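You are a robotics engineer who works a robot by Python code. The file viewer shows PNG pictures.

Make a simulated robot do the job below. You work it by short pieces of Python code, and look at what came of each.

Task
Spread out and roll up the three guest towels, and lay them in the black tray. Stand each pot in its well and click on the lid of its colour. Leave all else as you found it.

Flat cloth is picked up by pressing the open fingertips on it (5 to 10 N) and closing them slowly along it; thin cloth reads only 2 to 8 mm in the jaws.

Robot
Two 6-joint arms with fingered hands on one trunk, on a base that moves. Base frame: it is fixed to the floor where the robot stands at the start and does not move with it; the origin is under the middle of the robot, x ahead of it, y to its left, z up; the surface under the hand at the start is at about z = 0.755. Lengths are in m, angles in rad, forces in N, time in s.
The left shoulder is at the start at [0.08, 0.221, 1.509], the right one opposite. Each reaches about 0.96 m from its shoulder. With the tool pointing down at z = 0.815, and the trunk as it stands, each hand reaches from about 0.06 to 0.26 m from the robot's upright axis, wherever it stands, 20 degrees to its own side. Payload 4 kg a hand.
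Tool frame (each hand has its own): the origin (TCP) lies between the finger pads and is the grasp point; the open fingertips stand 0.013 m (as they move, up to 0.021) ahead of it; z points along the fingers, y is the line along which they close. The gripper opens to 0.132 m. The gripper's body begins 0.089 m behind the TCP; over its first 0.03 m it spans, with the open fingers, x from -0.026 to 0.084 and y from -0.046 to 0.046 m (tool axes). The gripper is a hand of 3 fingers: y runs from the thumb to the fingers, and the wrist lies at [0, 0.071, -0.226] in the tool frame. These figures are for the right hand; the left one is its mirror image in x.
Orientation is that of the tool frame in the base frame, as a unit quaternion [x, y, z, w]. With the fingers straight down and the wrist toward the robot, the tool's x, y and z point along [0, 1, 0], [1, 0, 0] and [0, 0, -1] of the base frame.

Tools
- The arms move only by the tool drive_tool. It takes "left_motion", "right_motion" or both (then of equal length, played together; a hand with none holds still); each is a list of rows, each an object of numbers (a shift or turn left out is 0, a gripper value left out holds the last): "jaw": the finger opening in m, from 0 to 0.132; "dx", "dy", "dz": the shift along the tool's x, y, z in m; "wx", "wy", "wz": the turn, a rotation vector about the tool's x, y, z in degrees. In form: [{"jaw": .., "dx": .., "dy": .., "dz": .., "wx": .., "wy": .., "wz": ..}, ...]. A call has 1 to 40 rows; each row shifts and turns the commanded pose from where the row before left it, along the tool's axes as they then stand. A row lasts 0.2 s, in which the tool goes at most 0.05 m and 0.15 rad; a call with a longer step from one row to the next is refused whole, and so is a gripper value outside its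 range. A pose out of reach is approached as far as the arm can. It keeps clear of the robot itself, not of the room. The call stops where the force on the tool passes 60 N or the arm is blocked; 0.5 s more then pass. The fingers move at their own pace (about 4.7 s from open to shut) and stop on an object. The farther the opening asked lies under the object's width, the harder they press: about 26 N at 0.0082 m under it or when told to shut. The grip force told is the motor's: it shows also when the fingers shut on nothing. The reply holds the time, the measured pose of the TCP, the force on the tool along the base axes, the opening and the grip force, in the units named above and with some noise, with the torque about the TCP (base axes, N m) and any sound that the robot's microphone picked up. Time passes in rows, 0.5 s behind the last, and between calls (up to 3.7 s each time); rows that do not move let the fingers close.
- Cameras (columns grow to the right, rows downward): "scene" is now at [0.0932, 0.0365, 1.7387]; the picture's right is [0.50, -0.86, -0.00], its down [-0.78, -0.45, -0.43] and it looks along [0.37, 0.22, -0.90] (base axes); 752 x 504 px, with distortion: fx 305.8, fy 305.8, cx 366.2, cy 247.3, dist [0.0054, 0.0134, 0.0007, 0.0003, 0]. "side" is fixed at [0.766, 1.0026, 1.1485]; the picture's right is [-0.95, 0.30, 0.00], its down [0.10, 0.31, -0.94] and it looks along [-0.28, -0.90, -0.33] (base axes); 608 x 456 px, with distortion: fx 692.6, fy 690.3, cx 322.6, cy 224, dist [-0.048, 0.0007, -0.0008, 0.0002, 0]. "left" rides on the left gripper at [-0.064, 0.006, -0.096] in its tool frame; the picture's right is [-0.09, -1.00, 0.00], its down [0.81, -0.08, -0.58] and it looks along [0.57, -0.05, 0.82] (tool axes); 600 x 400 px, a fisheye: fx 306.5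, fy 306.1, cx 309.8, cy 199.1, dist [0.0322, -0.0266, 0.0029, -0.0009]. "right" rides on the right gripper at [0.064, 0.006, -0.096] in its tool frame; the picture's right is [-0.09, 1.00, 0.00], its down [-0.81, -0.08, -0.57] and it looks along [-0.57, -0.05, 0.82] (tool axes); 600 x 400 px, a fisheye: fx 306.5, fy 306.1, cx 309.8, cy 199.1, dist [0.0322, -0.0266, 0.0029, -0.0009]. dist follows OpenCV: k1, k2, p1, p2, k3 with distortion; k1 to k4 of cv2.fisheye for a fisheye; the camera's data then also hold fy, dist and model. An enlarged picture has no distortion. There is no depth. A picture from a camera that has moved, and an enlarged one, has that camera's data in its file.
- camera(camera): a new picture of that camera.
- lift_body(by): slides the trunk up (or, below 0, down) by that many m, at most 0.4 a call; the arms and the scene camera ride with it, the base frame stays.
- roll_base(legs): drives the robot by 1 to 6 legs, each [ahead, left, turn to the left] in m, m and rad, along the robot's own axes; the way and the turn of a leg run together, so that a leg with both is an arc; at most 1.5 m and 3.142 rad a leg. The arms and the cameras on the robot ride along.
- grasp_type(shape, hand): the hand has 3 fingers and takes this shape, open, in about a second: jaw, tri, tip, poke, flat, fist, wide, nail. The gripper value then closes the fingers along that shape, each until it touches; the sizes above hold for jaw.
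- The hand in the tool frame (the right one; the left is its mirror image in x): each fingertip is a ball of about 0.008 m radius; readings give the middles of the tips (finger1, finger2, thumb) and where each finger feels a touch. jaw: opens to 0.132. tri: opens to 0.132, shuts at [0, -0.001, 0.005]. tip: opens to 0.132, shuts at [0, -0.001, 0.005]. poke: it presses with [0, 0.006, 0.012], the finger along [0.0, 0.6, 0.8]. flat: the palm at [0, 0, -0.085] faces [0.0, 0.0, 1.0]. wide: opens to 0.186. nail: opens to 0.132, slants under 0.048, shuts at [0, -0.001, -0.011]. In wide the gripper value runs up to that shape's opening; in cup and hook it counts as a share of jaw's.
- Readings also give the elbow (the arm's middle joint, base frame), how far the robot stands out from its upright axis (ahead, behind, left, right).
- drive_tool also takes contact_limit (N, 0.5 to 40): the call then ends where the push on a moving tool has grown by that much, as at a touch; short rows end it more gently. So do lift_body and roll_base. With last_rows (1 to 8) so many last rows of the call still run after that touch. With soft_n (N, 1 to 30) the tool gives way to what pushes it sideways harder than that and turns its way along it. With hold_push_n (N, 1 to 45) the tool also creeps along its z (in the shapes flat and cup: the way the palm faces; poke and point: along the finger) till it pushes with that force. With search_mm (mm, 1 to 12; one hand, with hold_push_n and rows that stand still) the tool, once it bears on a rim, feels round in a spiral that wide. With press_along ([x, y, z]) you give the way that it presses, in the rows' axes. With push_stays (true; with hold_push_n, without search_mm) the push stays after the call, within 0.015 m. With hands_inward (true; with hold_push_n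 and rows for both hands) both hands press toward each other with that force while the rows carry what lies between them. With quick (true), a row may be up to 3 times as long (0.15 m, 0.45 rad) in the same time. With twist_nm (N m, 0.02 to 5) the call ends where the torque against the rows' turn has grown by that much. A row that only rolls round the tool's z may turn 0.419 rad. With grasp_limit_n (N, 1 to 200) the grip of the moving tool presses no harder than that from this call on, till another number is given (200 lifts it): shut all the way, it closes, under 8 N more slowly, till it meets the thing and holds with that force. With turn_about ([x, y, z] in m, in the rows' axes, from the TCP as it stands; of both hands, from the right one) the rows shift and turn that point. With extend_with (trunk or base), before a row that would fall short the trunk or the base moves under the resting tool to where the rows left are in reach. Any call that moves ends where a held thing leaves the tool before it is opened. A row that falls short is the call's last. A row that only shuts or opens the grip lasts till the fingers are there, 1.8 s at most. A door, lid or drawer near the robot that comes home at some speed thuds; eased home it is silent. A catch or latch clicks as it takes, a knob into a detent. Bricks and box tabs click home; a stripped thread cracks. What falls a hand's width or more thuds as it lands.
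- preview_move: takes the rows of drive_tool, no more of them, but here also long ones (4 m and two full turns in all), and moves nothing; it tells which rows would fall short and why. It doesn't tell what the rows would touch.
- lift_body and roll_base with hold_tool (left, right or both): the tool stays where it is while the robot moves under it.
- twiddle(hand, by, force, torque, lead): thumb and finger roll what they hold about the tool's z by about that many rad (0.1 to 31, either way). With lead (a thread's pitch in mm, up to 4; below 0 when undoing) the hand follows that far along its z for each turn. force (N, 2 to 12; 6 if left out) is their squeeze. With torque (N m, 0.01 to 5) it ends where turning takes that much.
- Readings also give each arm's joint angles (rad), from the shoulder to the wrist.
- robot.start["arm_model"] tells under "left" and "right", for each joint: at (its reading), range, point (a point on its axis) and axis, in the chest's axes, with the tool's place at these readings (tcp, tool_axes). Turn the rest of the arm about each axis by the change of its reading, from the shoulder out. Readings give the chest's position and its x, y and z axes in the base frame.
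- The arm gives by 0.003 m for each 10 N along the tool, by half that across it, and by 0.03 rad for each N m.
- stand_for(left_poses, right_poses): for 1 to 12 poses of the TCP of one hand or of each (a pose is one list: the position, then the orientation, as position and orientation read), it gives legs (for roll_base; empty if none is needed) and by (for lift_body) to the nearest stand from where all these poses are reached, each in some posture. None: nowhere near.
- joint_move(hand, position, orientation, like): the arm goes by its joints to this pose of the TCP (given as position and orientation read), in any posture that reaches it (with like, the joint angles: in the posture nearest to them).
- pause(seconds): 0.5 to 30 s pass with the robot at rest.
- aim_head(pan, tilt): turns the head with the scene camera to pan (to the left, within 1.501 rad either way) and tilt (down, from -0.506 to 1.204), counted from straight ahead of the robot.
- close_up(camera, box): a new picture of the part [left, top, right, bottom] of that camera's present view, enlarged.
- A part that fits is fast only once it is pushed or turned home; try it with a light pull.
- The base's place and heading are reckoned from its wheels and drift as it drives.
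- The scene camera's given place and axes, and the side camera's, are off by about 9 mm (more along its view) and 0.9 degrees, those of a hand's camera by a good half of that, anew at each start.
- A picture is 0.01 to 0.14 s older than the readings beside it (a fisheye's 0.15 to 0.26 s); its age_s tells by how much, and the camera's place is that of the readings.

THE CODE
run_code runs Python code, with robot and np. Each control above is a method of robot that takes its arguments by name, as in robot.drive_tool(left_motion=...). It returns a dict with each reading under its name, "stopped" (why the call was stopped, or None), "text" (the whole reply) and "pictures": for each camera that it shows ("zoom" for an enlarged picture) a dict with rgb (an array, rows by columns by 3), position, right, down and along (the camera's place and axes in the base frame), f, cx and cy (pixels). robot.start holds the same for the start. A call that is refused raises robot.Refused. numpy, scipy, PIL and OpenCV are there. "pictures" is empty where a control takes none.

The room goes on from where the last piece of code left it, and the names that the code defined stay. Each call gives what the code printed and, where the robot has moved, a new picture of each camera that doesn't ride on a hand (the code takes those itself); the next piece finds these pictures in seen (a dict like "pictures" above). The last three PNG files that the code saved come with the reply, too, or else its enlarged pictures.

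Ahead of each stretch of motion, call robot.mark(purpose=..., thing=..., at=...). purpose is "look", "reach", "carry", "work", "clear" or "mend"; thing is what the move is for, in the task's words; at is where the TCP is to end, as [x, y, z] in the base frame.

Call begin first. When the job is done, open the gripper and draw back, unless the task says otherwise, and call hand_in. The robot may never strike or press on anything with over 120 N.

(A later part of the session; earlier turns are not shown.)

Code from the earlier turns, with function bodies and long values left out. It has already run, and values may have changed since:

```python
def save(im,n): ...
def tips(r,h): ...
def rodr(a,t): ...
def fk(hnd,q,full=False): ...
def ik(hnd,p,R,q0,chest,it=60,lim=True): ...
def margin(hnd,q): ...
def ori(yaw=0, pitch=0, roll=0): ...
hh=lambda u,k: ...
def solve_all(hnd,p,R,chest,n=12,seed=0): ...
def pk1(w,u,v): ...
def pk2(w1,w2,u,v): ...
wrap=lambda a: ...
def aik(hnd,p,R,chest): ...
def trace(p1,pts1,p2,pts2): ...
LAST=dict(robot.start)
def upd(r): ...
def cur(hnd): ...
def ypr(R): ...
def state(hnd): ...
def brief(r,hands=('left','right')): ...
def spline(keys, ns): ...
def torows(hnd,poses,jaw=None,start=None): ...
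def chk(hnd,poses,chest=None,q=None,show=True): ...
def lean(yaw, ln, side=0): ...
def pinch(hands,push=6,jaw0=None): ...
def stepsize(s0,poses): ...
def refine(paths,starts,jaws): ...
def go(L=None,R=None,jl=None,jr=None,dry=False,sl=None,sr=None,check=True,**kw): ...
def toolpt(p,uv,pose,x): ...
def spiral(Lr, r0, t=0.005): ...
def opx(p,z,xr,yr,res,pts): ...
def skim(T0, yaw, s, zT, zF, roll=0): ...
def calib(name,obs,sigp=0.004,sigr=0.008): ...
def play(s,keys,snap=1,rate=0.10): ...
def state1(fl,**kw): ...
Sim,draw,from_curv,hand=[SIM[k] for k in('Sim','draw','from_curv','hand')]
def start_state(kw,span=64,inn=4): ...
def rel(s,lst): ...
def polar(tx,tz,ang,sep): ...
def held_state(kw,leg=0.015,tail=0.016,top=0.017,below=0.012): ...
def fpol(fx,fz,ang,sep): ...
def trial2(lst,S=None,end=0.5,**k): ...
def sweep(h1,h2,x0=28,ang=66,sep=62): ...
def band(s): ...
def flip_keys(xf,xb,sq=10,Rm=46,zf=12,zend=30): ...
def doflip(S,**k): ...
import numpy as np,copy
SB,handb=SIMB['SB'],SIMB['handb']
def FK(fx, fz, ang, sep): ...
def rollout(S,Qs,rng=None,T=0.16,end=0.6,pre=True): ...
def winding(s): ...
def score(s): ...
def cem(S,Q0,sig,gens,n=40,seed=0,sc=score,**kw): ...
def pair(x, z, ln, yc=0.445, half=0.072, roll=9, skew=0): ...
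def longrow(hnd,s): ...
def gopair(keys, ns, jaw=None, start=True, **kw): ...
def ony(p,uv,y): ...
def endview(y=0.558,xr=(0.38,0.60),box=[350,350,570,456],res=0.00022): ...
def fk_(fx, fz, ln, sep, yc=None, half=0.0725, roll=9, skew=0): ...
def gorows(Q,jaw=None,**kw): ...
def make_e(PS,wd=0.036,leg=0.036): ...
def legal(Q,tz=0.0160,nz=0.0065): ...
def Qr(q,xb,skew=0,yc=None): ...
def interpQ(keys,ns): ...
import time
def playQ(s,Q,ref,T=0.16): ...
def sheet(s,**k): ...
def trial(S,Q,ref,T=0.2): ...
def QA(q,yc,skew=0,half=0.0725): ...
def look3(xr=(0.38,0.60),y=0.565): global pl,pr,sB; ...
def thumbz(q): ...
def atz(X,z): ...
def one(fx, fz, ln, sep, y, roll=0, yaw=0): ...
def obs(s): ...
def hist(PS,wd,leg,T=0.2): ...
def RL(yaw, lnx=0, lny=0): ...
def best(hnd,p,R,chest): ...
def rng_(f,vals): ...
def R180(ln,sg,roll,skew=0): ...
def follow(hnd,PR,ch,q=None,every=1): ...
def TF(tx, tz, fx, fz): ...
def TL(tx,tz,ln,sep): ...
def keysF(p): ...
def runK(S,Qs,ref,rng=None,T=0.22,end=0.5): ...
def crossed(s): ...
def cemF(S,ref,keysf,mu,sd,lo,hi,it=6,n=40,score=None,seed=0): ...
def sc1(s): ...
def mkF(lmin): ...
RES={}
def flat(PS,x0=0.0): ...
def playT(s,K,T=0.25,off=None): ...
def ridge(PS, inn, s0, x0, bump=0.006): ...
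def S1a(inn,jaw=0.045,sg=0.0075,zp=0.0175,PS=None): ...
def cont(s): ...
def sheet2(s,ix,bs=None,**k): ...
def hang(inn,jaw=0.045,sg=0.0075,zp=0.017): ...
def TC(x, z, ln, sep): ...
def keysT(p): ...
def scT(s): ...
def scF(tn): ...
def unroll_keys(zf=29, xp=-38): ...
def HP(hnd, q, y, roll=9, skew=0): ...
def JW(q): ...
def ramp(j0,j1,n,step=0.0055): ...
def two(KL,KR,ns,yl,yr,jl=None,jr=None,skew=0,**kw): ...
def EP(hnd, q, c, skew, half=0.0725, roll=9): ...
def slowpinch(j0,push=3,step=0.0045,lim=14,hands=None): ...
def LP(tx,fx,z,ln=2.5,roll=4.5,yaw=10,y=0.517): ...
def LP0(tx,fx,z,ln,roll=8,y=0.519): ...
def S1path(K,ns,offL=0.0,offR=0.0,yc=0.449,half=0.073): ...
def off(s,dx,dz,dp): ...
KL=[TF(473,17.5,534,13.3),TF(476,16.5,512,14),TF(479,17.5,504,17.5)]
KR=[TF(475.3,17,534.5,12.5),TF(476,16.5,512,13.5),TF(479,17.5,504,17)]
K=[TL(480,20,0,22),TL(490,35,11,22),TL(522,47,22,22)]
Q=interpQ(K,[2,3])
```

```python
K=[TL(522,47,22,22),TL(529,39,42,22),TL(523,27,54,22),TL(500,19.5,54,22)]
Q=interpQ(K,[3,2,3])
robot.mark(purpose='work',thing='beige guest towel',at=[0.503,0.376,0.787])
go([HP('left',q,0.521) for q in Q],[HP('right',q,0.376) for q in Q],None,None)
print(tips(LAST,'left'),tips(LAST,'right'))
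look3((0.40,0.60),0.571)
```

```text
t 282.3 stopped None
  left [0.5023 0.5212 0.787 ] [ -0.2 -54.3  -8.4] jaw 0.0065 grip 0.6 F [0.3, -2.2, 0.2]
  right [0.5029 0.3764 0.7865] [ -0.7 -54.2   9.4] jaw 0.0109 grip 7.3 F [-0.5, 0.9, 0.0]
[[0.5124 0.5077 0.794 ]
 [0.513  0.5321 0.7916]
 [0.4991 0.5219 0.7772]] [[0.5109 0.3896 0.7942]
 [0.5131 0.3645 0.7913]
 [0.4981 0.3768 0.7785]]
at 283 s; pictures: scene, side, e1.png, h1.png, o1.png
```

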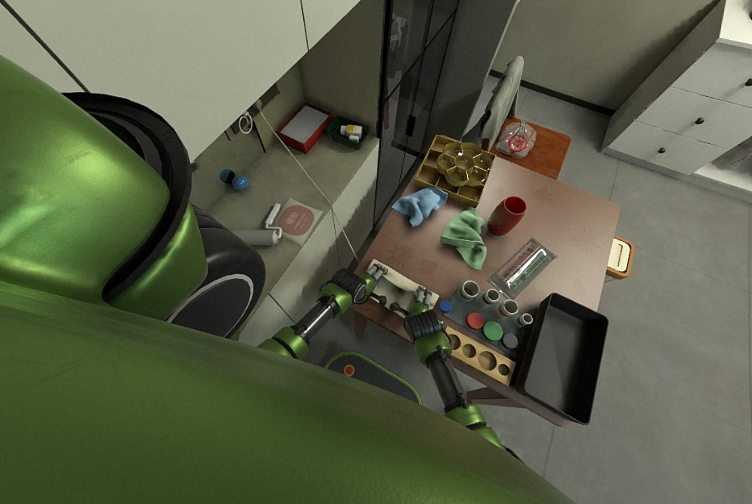

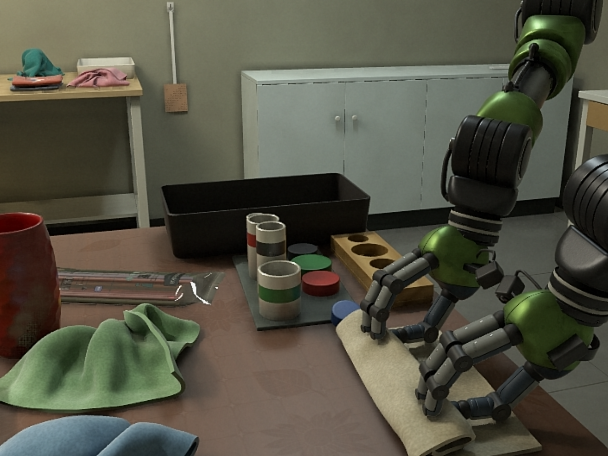

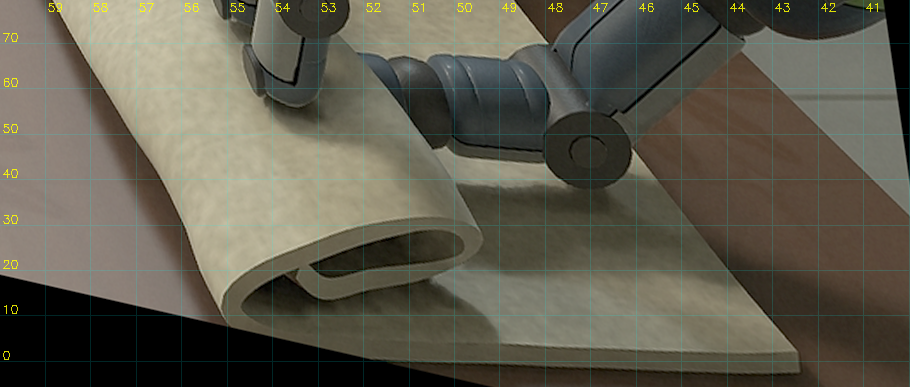

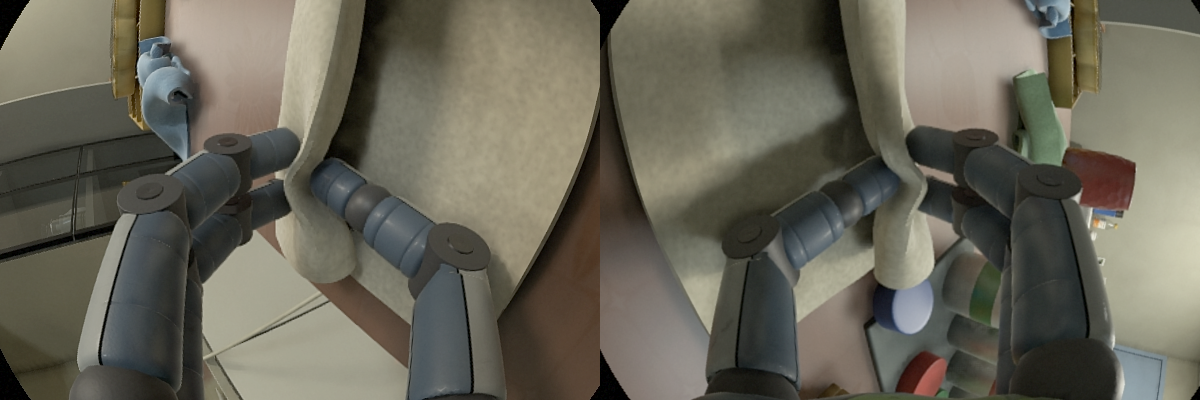

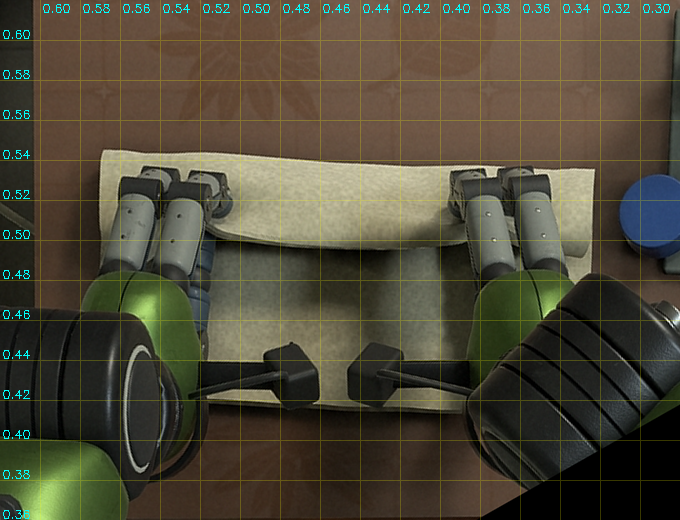

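```python
K=[TL(499,21,52,20),TL(489,18.5,36,27),TF(475,17.5,511,30),TF(462,18,510,26)]
robot.mark(purpose='work',thing='beige guest towel',at=[0.486,0.376,0.782])
two(K,K,[3,3,3],0.521,0.376)
print(tips(LAST,'left'),tips(LAST,'right'))
look3((0.40,0.60),0.571)
```

```text
t 285.0 stopped None
  left [0.4864 0.5209 0.7823] [ 0.1 -9.6 -9.4] jaw 0.0313 grip 0.1 F [0.9, -0.6, -0.3]
  right [0.4854 0.3758 0.7824] [ 0.4 -9.6  8.8] jaw 0.0322 grip 0.1 F [0.5, 0.1, 0.1]
[[0.5099 0.508  0.7825]
 [0.511  0.5321 0.7794]
 [0.4626 0.5205 0.7744]] [[0.509  0.388  0.7834]
 [0.5106 0.3649 0.7797]
 [0.4611 0.3767 0.7741]]
at 285 s; pictures: scene, side, e1.png, h1.png, o1.png
```

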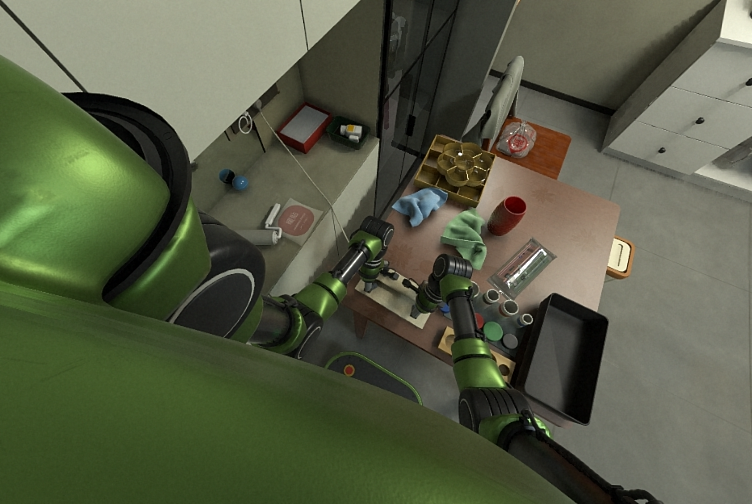

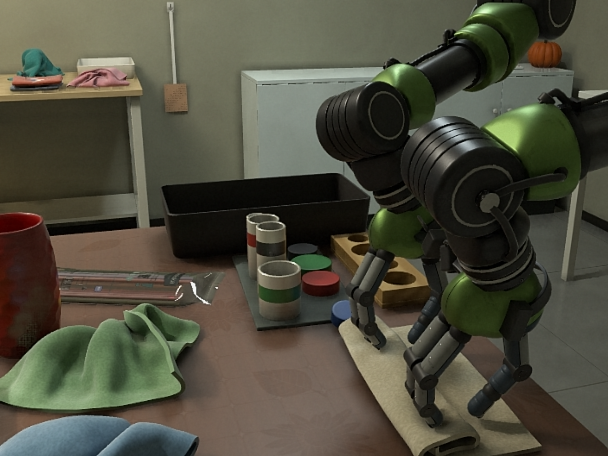

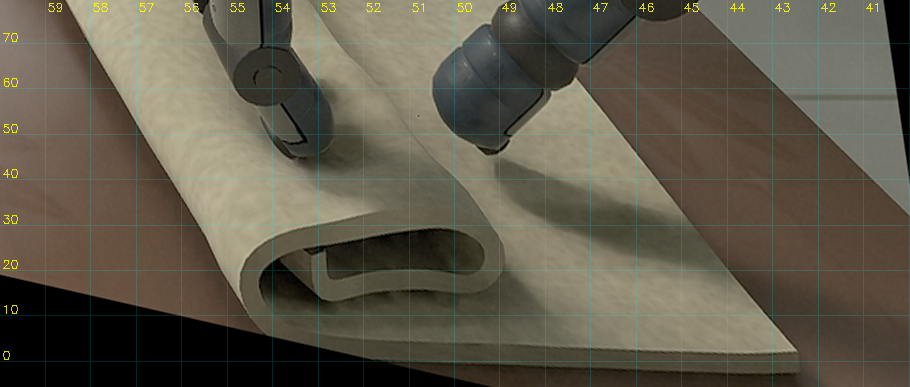

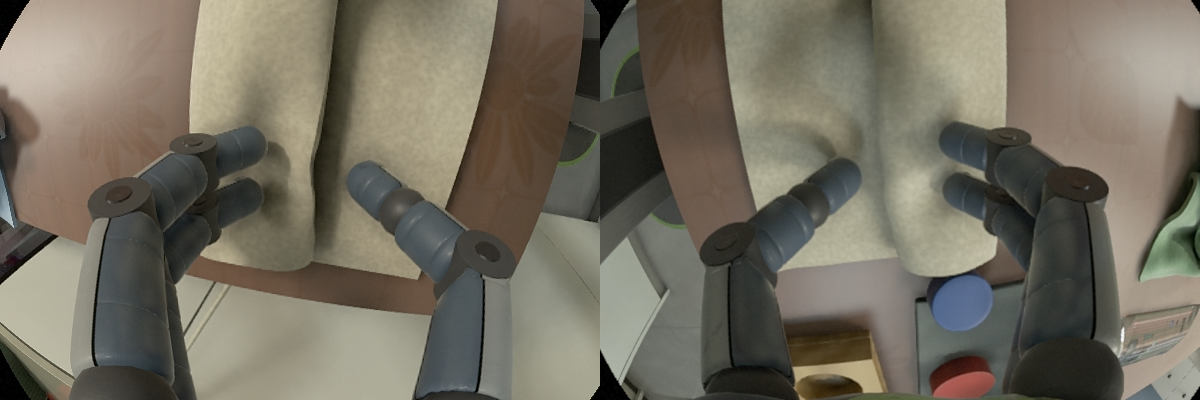

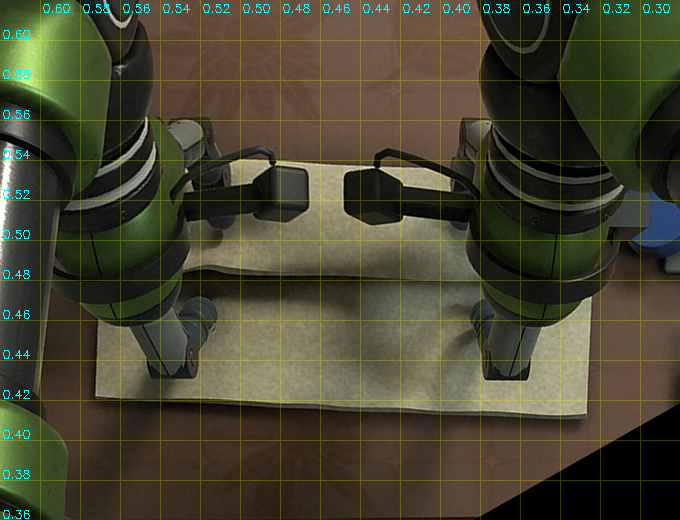

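```python
PE=np.array([[0.018,50,1.0,0.28,1.2],[0.020,65,1.3,0.33,1.3],[0.017,35,0.8,0.26,1.0],[0.018,90,1.2,0.3,1.2],[0.020,45,1.0,0.36,1.3],[0.017,70,1.4,0.25,1.4]])
def make_state(PS,segs,zpress=0.031):
    X0=from_curv(segs,L=0.245)@np.array([1,1j]);s=SB(np.tile(X0,(len(PS),1)),PS,L=0.245);n=len(PS);xc=X0.real.max()-0.03
    z=lambda f:0.045-(0.045-zpress)*np.sin(np.pi*f)
    s.run(0.4,capf=lambda f:(np.full((n,1),xc-0.004+1j*z(f)),np.full((n,1),xc+0.004+1j*z(f))));s.run(0.3);s.frames=[];return s
sP=make_state(PE,[(0.106,0),(0.037,np.pi),(0.033,0),(0.024,np.pi),(0.027,0),(0.012,np.pi*0.6),(0.006,0)],0.029)
oP=obs(sP);print(np.round(oP-oP[:,:1]).T,sP.turns(),np.round(sP.X.imag.max(1)*1e3+2.4))
def clampl(k,lmin=-5):
    fx,fz,l,s=k;tx=fx-s*np.cos(np.radians(l));tz=fz-s*np.sin(np.radians(l));return TL(tx,tz,np.maximum(l,lmin),s)
def keysG(p):
    tx0,tz0,tx1,tz1,s1,fz1,tx2,tz2,l2,sg,x3,z3,x4,x5,z5=p.T;o=np.ones_like(tx0)
    k0=clampl(TF(tx0,tz0,14*o,12.5*o));k1=clampl(TL(tx1,tz1,np.degrees(np.arcsin(np.clip((fz1-tz1)/s1,-1,1))),s1))
    K=[(k0[0],k0[1]+28,k0[2],k0[3]),k0,k1,TL(tx2,tz2,l2,sg),TL(x3,z3,22*o,sg),TL(x3+5,(z3+19)/2,50*o,sg),TL(x4,19*o,54*o,sg),TL(x4-16,18*o,32*o,sg+9)]
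    f=(x5,z5,np.degrees(np.arcsin(np.clip((z5-18)/54,-1,1))),54*o);K+=[f,(f[0],f[1]+35,f[2],f[3])]
    return np.stack([np.stack(k,-1) for k in K],1)
def scG(s):
    o=obs(s);w=o[:,0]-o[:,1]
    return np.nan_to_num(s.turns()*1.5+winding(s)*0.7-np.clip(w-42,0,40)*0.015-crossed(s)*1.0)
loG=[-72,14.5,-60,14.5,34,12.5,-55,14.5,-5,25,-40,22,-80,-100,27];hiG=[-36,26,-25,26,62,30,-15,32,25,36,30,55,20,10,44]
t0=time.time()
for nm,m0 in (('straddle',[-68,16,-45,15.5,50,14,-35,17,8,28,-5,40,-30,-30,33]),('pinned',[-46,21,-44,20,42,13.5,-36,22,0,28,0,45,-30,-32,33])):
    mu,_=cemF(sP,oP[:,0],keysG,m0,[3,1.5,5,1.5,4,3,4,3,5,2,8,6,9,10,3],loG,hiG,it=5,score=scG);RES[nm]=mu
    s=runK(sP,keysG(mu[None]),oP[:,0]);o_=obs(s);print(nm,np.round(mu),'w',np.round(o_[:,0]-o_[:,1]),'rte',np.round(o_[:,0]-o_[:,2]),s.turns(),time.time()-t0)
    RES[nm+'S']=s;save(sheet(s,cols=10,xr=(0.0,0.17),zr=(-0.005,0.075),sc=850),'m_%s.png'%nm)
```

```text
[[   0.    0.    0.    0.    0.    0.]
 [ -58.  -57.  -59.  -58.  -58.  -58.]
 [-123. -122. -125. -122. -121. -123.]] [1.0899 1.0904 1.0578 1.0966 1.0872 1.0999] [29. 31. 27. 30. 30. 28.]
0 2.92 3.18 [-64, 18, -46, 15, 46, 12, -41, 21, 16, 25, -14, 29, -39, -61, 30]
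1 3.09 3.29 [-60, 15, -40, 16, 52, 15, -35, 22, 12, 29, -1, 39, -19, -25, 38]
2 3.27 3.51 [-60, 16, -49, 14, 47, 16, -41, 19, 12, 30, -17, 32, -21, -52, 30]
3 3.46 3.5 [-59, 19, -45, 16, 58, 13, -43, 22, 8, 30, -11, 34, -22, -44, 32]
4 3.35 3.51 [-56, 18, -49, 14, 55, 13, -43, 20, 12, 29, -17, 40, -21, -46, 32]
straddle [-59.  17. -49.  15.  52.  13. -39.  21.   9.  30. -14.  45. -19. -44.
  35.] w [56. 56. 55. 58. 56. 59.] rte [80. 81. 88. 77. 79. 72.] [1.5731 1.5987 1.5526 1.681  1.5638 2.0162] 32.08580827713013
0 3.03 3.57 [-41, 19, -47, 19, 44, 12, -38, 17, 4, 30, -4, 46, -42, -37, 37]
1 3.49 3.54 [-45, 20, -44, 20, 49, 12, -37, 20, 6, 27, 9, 38, -32, -47, 33]
2 3.53 3.56 [-47, 21, -51, 19, 46, 13, -40, 18, 0, 30, 12, 40, -26, -51, 30]
3 3.57 3.62 [-43, 23, -43, 19, 55, 13, -43, 20, 2, 30, 7, 41, -29, -46, 32]
4 3.55 3.61 [-44, 19, -49, 21, 51, 14, -40, 20, -4, 29, 0, 45, -18, -45, 37]
pinned [-45.  20. -49.  20.  52.  15. -40.  20.   1.  28.   0.  46. -28. -49.
  34.] w [56. 56. 57. 55. 56. 54.] rte [80. 74. 82. 70. 72. 77.] [1.5905 1.5961 1.5805 1.6519 1.5724 1.7118] 68.45787024497986
at 285 s; pictures: m_straddle.png, m_pinned.png
```

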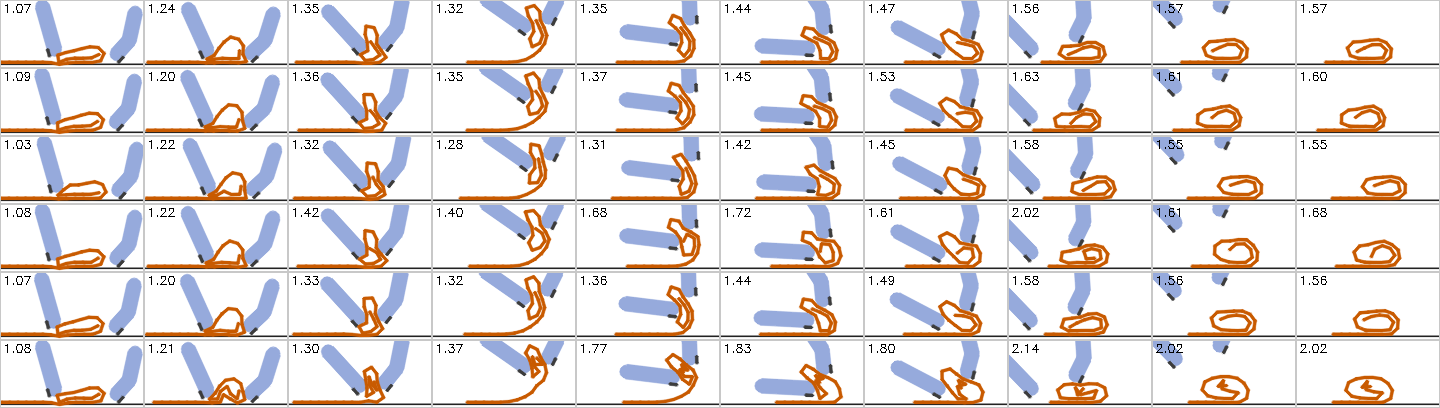

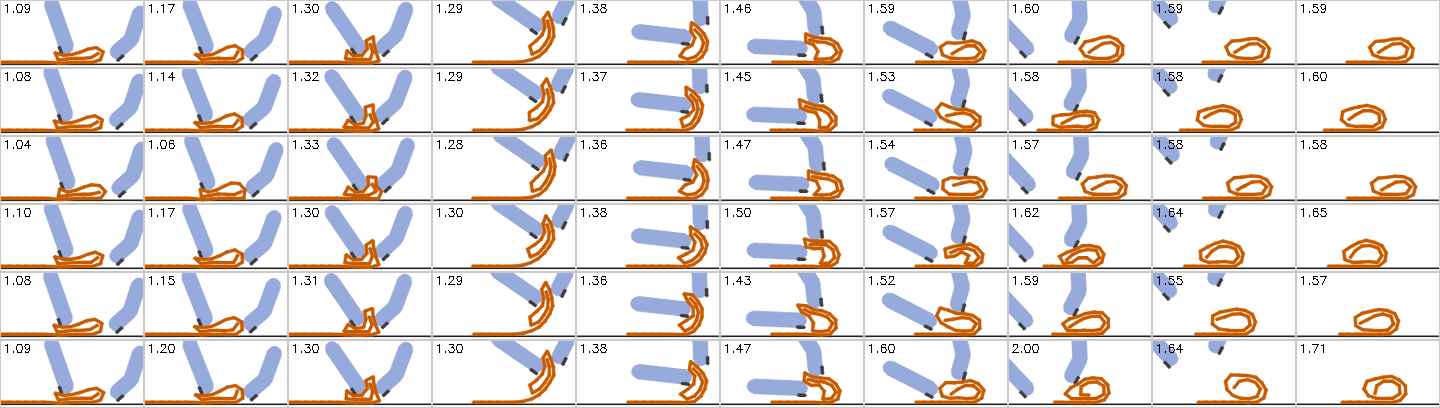

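```python
KL=[TF(462.6,18.9,510.4,25.5),TF(462,30,520,41),TF(474,33,552,40),TF(477,26,561,27),TF(476,15.5,560,13.3)]
KR=[TF(461,18.6,509.8,26),TF(458,30,517,41),TF(467,33,545,40),TF(469,26,553,27),TF(468,15.5,552,13.3)]
robot.mark(purpose='reach',thing='beige guest towel',at=[0.51,0.376,0.775])
two(KL,KR,[2,3,1,2],0.523,0.378)
print(tips(LAST,'left'),tips(LAST,'right'))
look3((0.40,0.60),0.571)
```

```text
t 287.1 stopped None
  left [0.5173 0.5227 0.774 ] [ 0.   1.7 -8.7] jaw 0.0667 grip 0.1 F [0.2, -0.1, 0.2]
  right [0.5096 0.3781 0.7741] [-0.1  1.4  9.2] jaw 0.0673 grip 0.0 F [0.4, -0.3, 0.2]
[[0.5578 0.5108 0.768 ]
 [0.5582 0.5344 0.7655]
 [0.4758 0.522  0.7719]] [[0.5505 0.391  0.7694]
 [0.5515 0.3669 0.766 ]
 [0.4661 0.3783 0.7713]]
at 287 s; pictures: scene, side, e1.png, h1.png, o1.png
```

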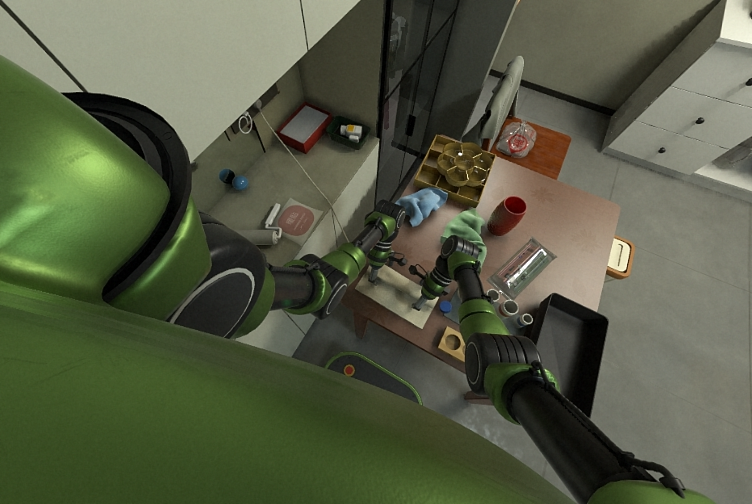

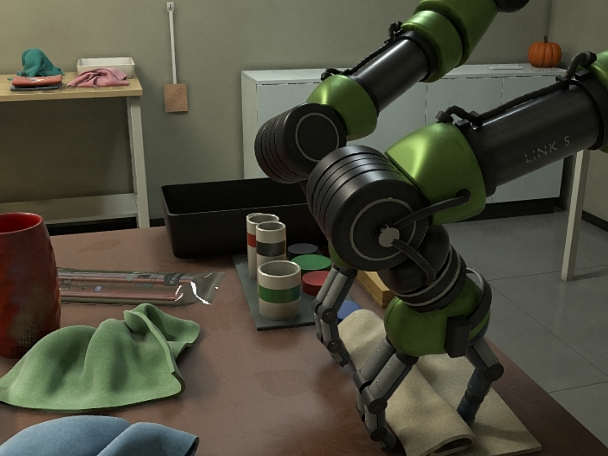

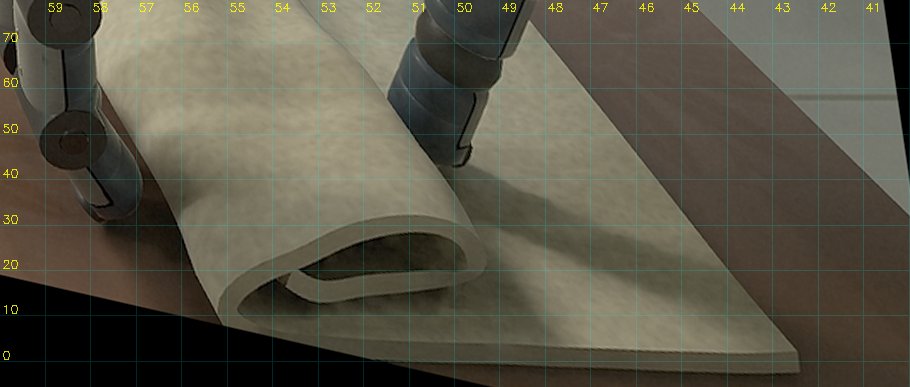

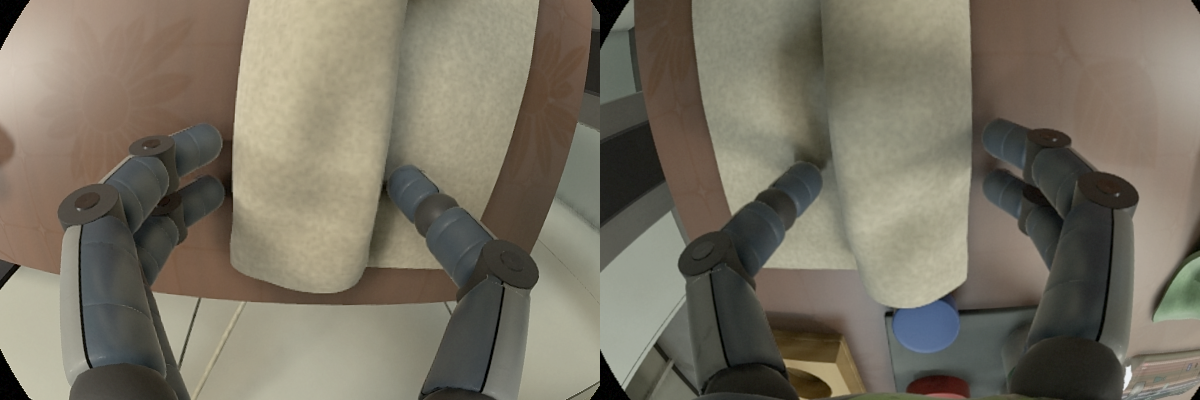

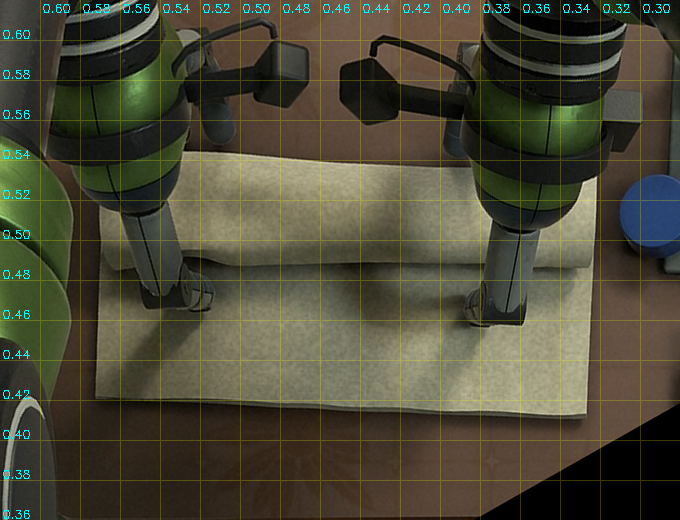

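```python
KL=[TF(476,16.4,558,11.5),TF(502,17.5,551,13.5),TL(511,20,9,28),TL(526,42,24,26)]
KR=[TF(466,15.8,551,12.2),TF(497,17,545,13.5),TL(506,20,9,28),TL(523,42,24,26)]
robot.mark(purpose='work',thing='beige guest towel',at=[0.535,0.378,0.805])
two(KL,KR,[6,4,3],0.523,0.378,grasp_limit_n=5)
print(tips(LAST,'left'),tips(LAST,'right'))
look3((0.40,0.60),0.571)
```

```text
t 290.3 stopped None
  left [0.5357 0.5225 0.8065] [  0.  -24.2  -9. ] jaw 0.0127 grip 5.1 F [0.5, -0.8, -0.1]
  right [0.5337 0.3777 0.8071] [ -0.  -23.7   8.9] jaw 0.0096 grip 2.3 F [-0.5, 0.5, 0.4]
[[0.545  0.5098 0.8088]
 [0.548  0.5338 0.8059]
 [0.5253 0.522  0.7992]] [[0.5455 0.39   0.8085]
 [0.5478 0.3662 0.8075]
 [0.5246 0.3786 0.7992]]
at 290 s; pictures: scene, side, e1.png, h1.png, o1.png
```

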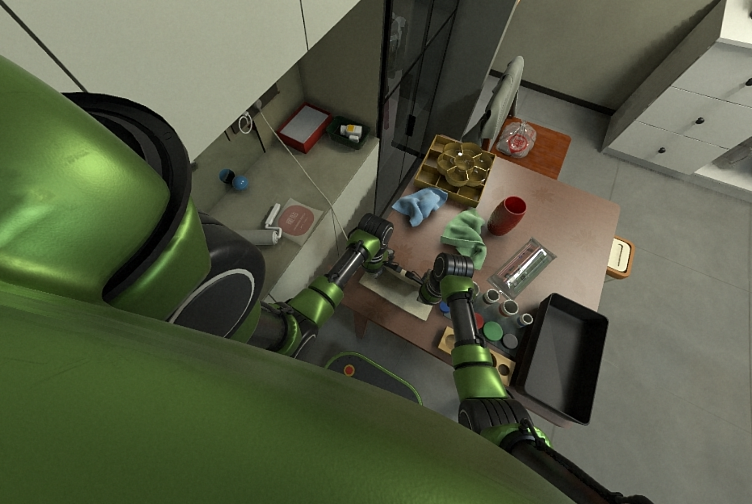

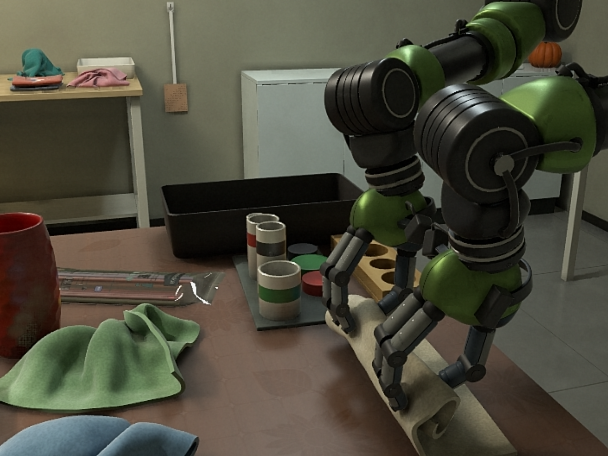

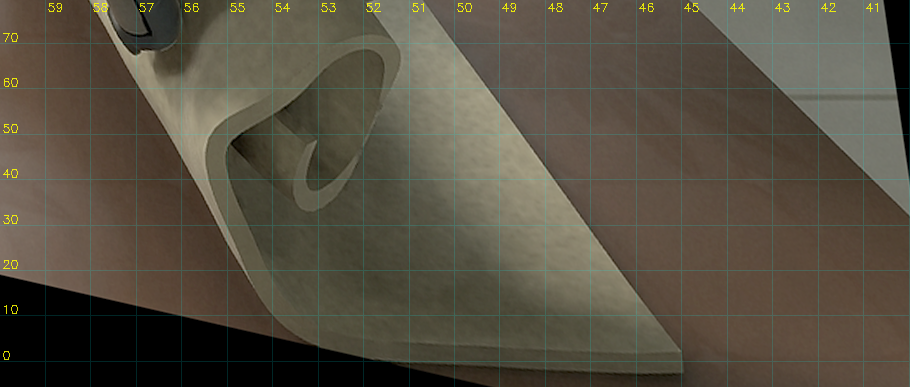

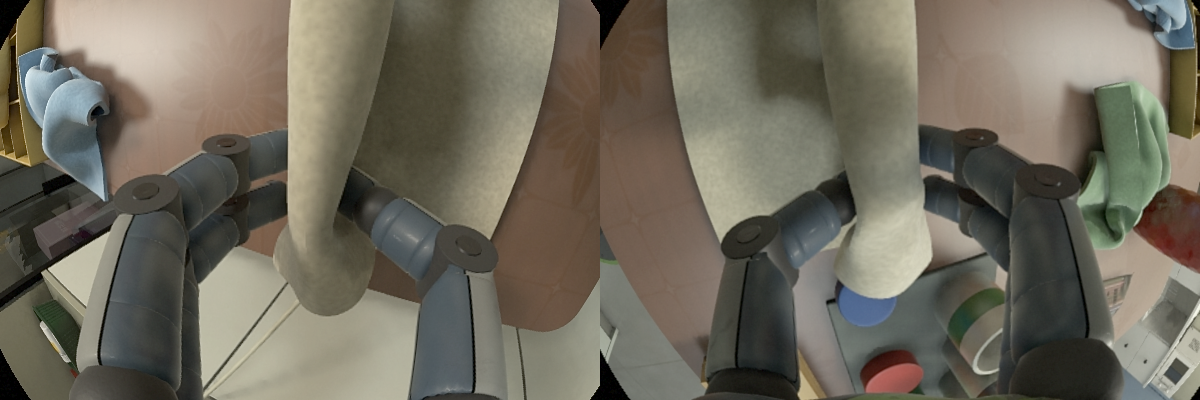

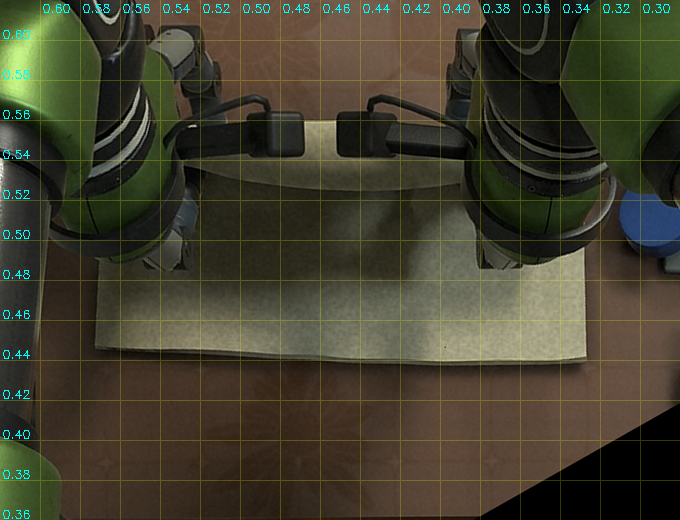

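```python
K=[TL(525,43,24,24),TL(536,33,41,24),TL(539,23,51,24),TL(532,19.5,54,24)]
Q=interpQ(K,[3,2,1])
robot.mark(purpose='work',thing='beige guest towel',at=[0.535,0.378,0.787])
go([HP('left',q,0.5225) for q in Q],[HP('right',q,0.3775) for q in Q],None,None)
print(tips(LAST,'left'),tips(LAST,'right'))
look3((0.42,0.62),0.571)
```

```text
t 292.2 stopped None
  left [0.5352 0.5225 0.7873] [  0.1 -53.7  -9.4] jaw 0.0127 grip 5.3 F [0.0, -1.6, -0.1]
  right [0.5351 0.377  0.7869] [ -0.4 -54.    9.3] jaw 0.0071 grip 0.4 F [-1.2, 0.8, -0.3]
[[0.5421 0.5098 0.7939]
 [0.5463 0.5337 0.7928]
 [0.5297 0.522  0.7758]] [[0.5456 0.3898 0.7944]
 [0.5497 0.3665 0.7922]
 [0.5304 0.3775 0.7734]]
at 292 s; pictures: scene, side, e1.png, h1.png, o1.png
```

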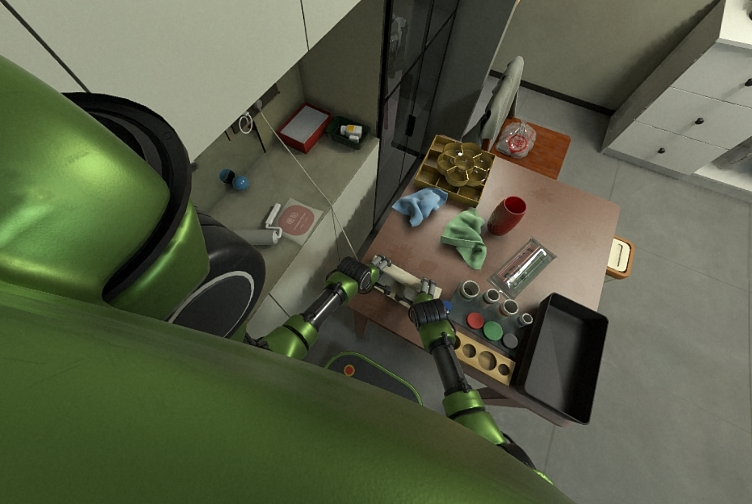

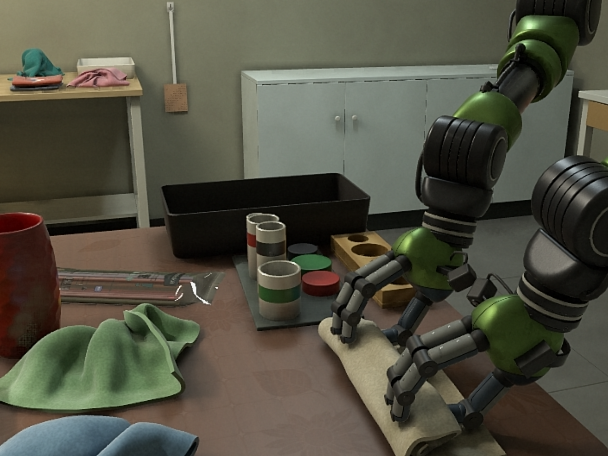

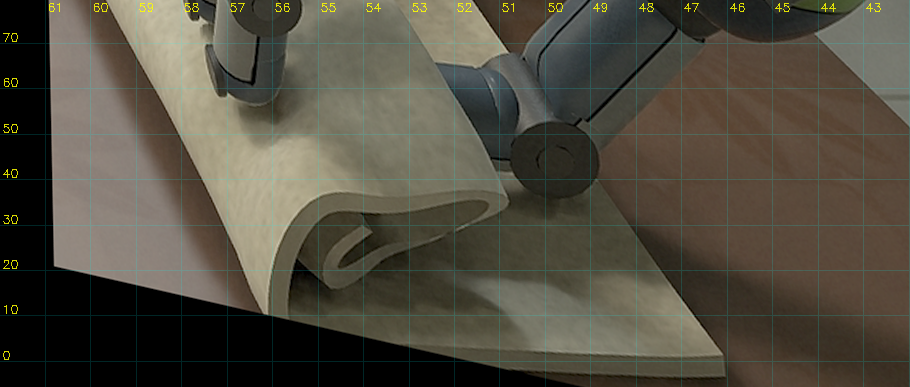

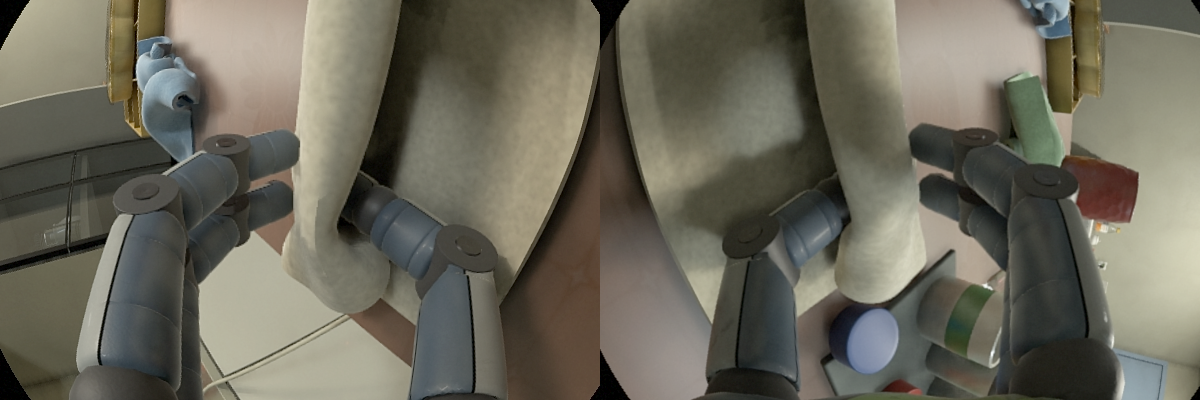

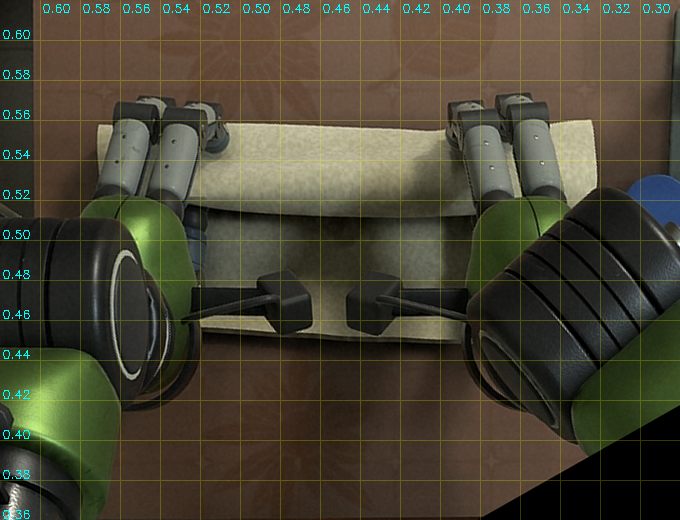

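```python
import inspect
look3()
print(tips(LAST,'left'),tips(LAST,'right'))
```

```text
[[0.5421 0.5098 0.7939]
 [0.5463 0.5337 0.7928]
 [0.5297 0.522  0.7758]] [[0.5456 0.3898 0.7944]
 [0.5497 0.3665 0.7922]
 [0.5304 0.3775 0.7734]]
at 292 s; pictures: e1.png, h1.png, o1.png
```

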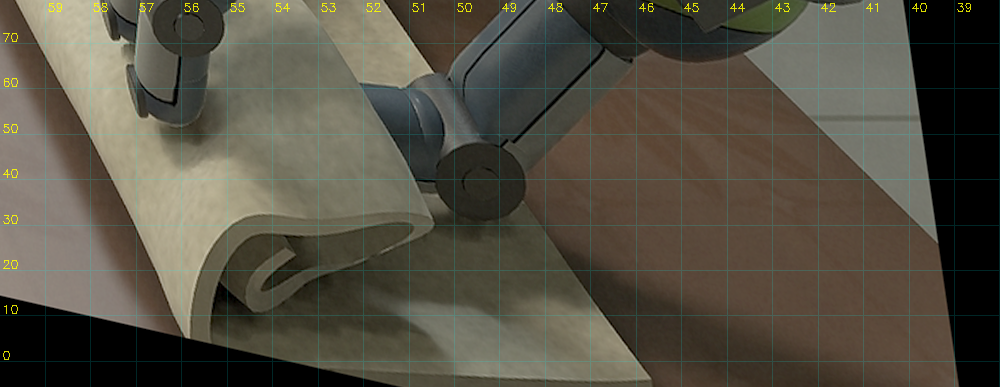

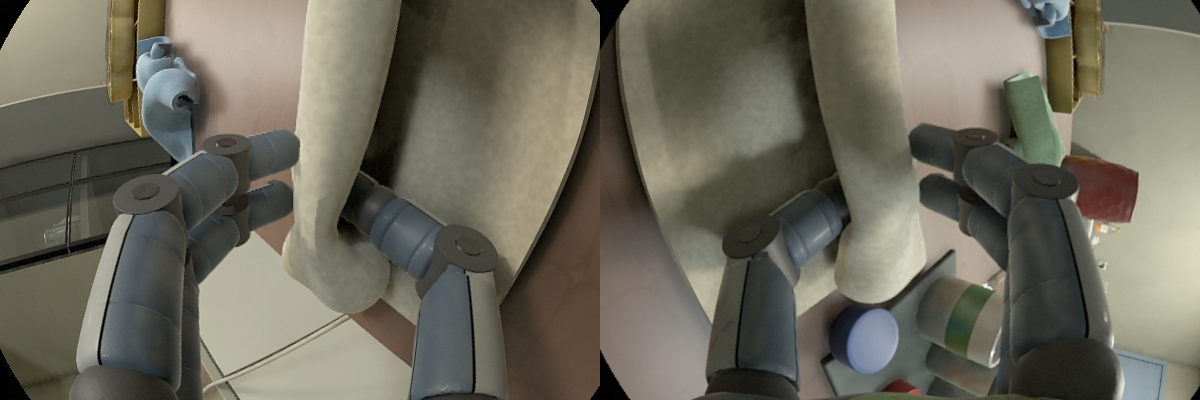

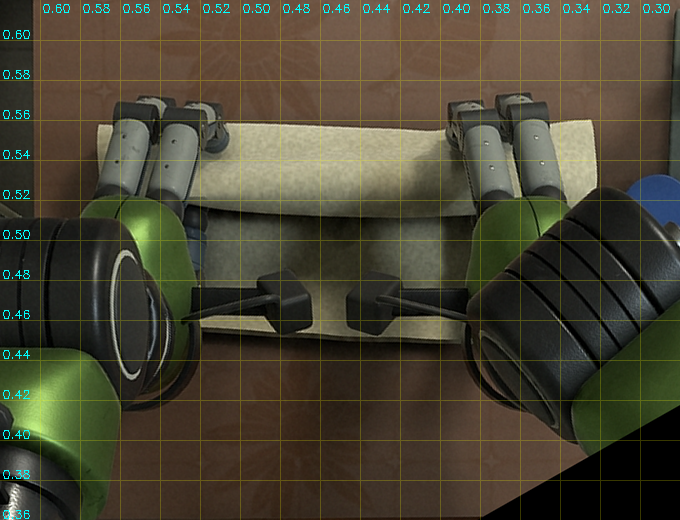

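```python
robot.mark(purpose='work',thing='beige guest towel',at=[0.518,0.449,0.782])
K=[TL(532,19.5,54,24),TL(522,18.5,36,29),TF(507,17.5,544,31),TF(494,18,543,27)]
two(K,K,[4,4,4],0.5225,0.3775)
look3()
print(tips(LAST,'left'),tips(LAST,'right'))
```

```text
t 294.9 stopped None
  left [0.5182 0.523  0.7819] [  0.1 -10.7  -8.9] jaw 0.0325 grip 0.1 F [0.5, -0.6, -0.1]
  right [0.518  0.3781 0.7822] [  0.3 -10.5   9. ] jaw 0.031 grip 0.0 F [0.3, -0.2, 0.4]
[[0.5435 0.5103 0.7834]
 [0.5439 0.5342 0.7797]
 [0.4938 0.5224 0.7732]] [[0.5435 0.3903 0.783 ]
 [0.5432 0.3672 0.7791]
 [0.4934 0.3782 0.7722]]
at 295 s; pictures: scene, side, e1.png, h1.png, o1.png
```

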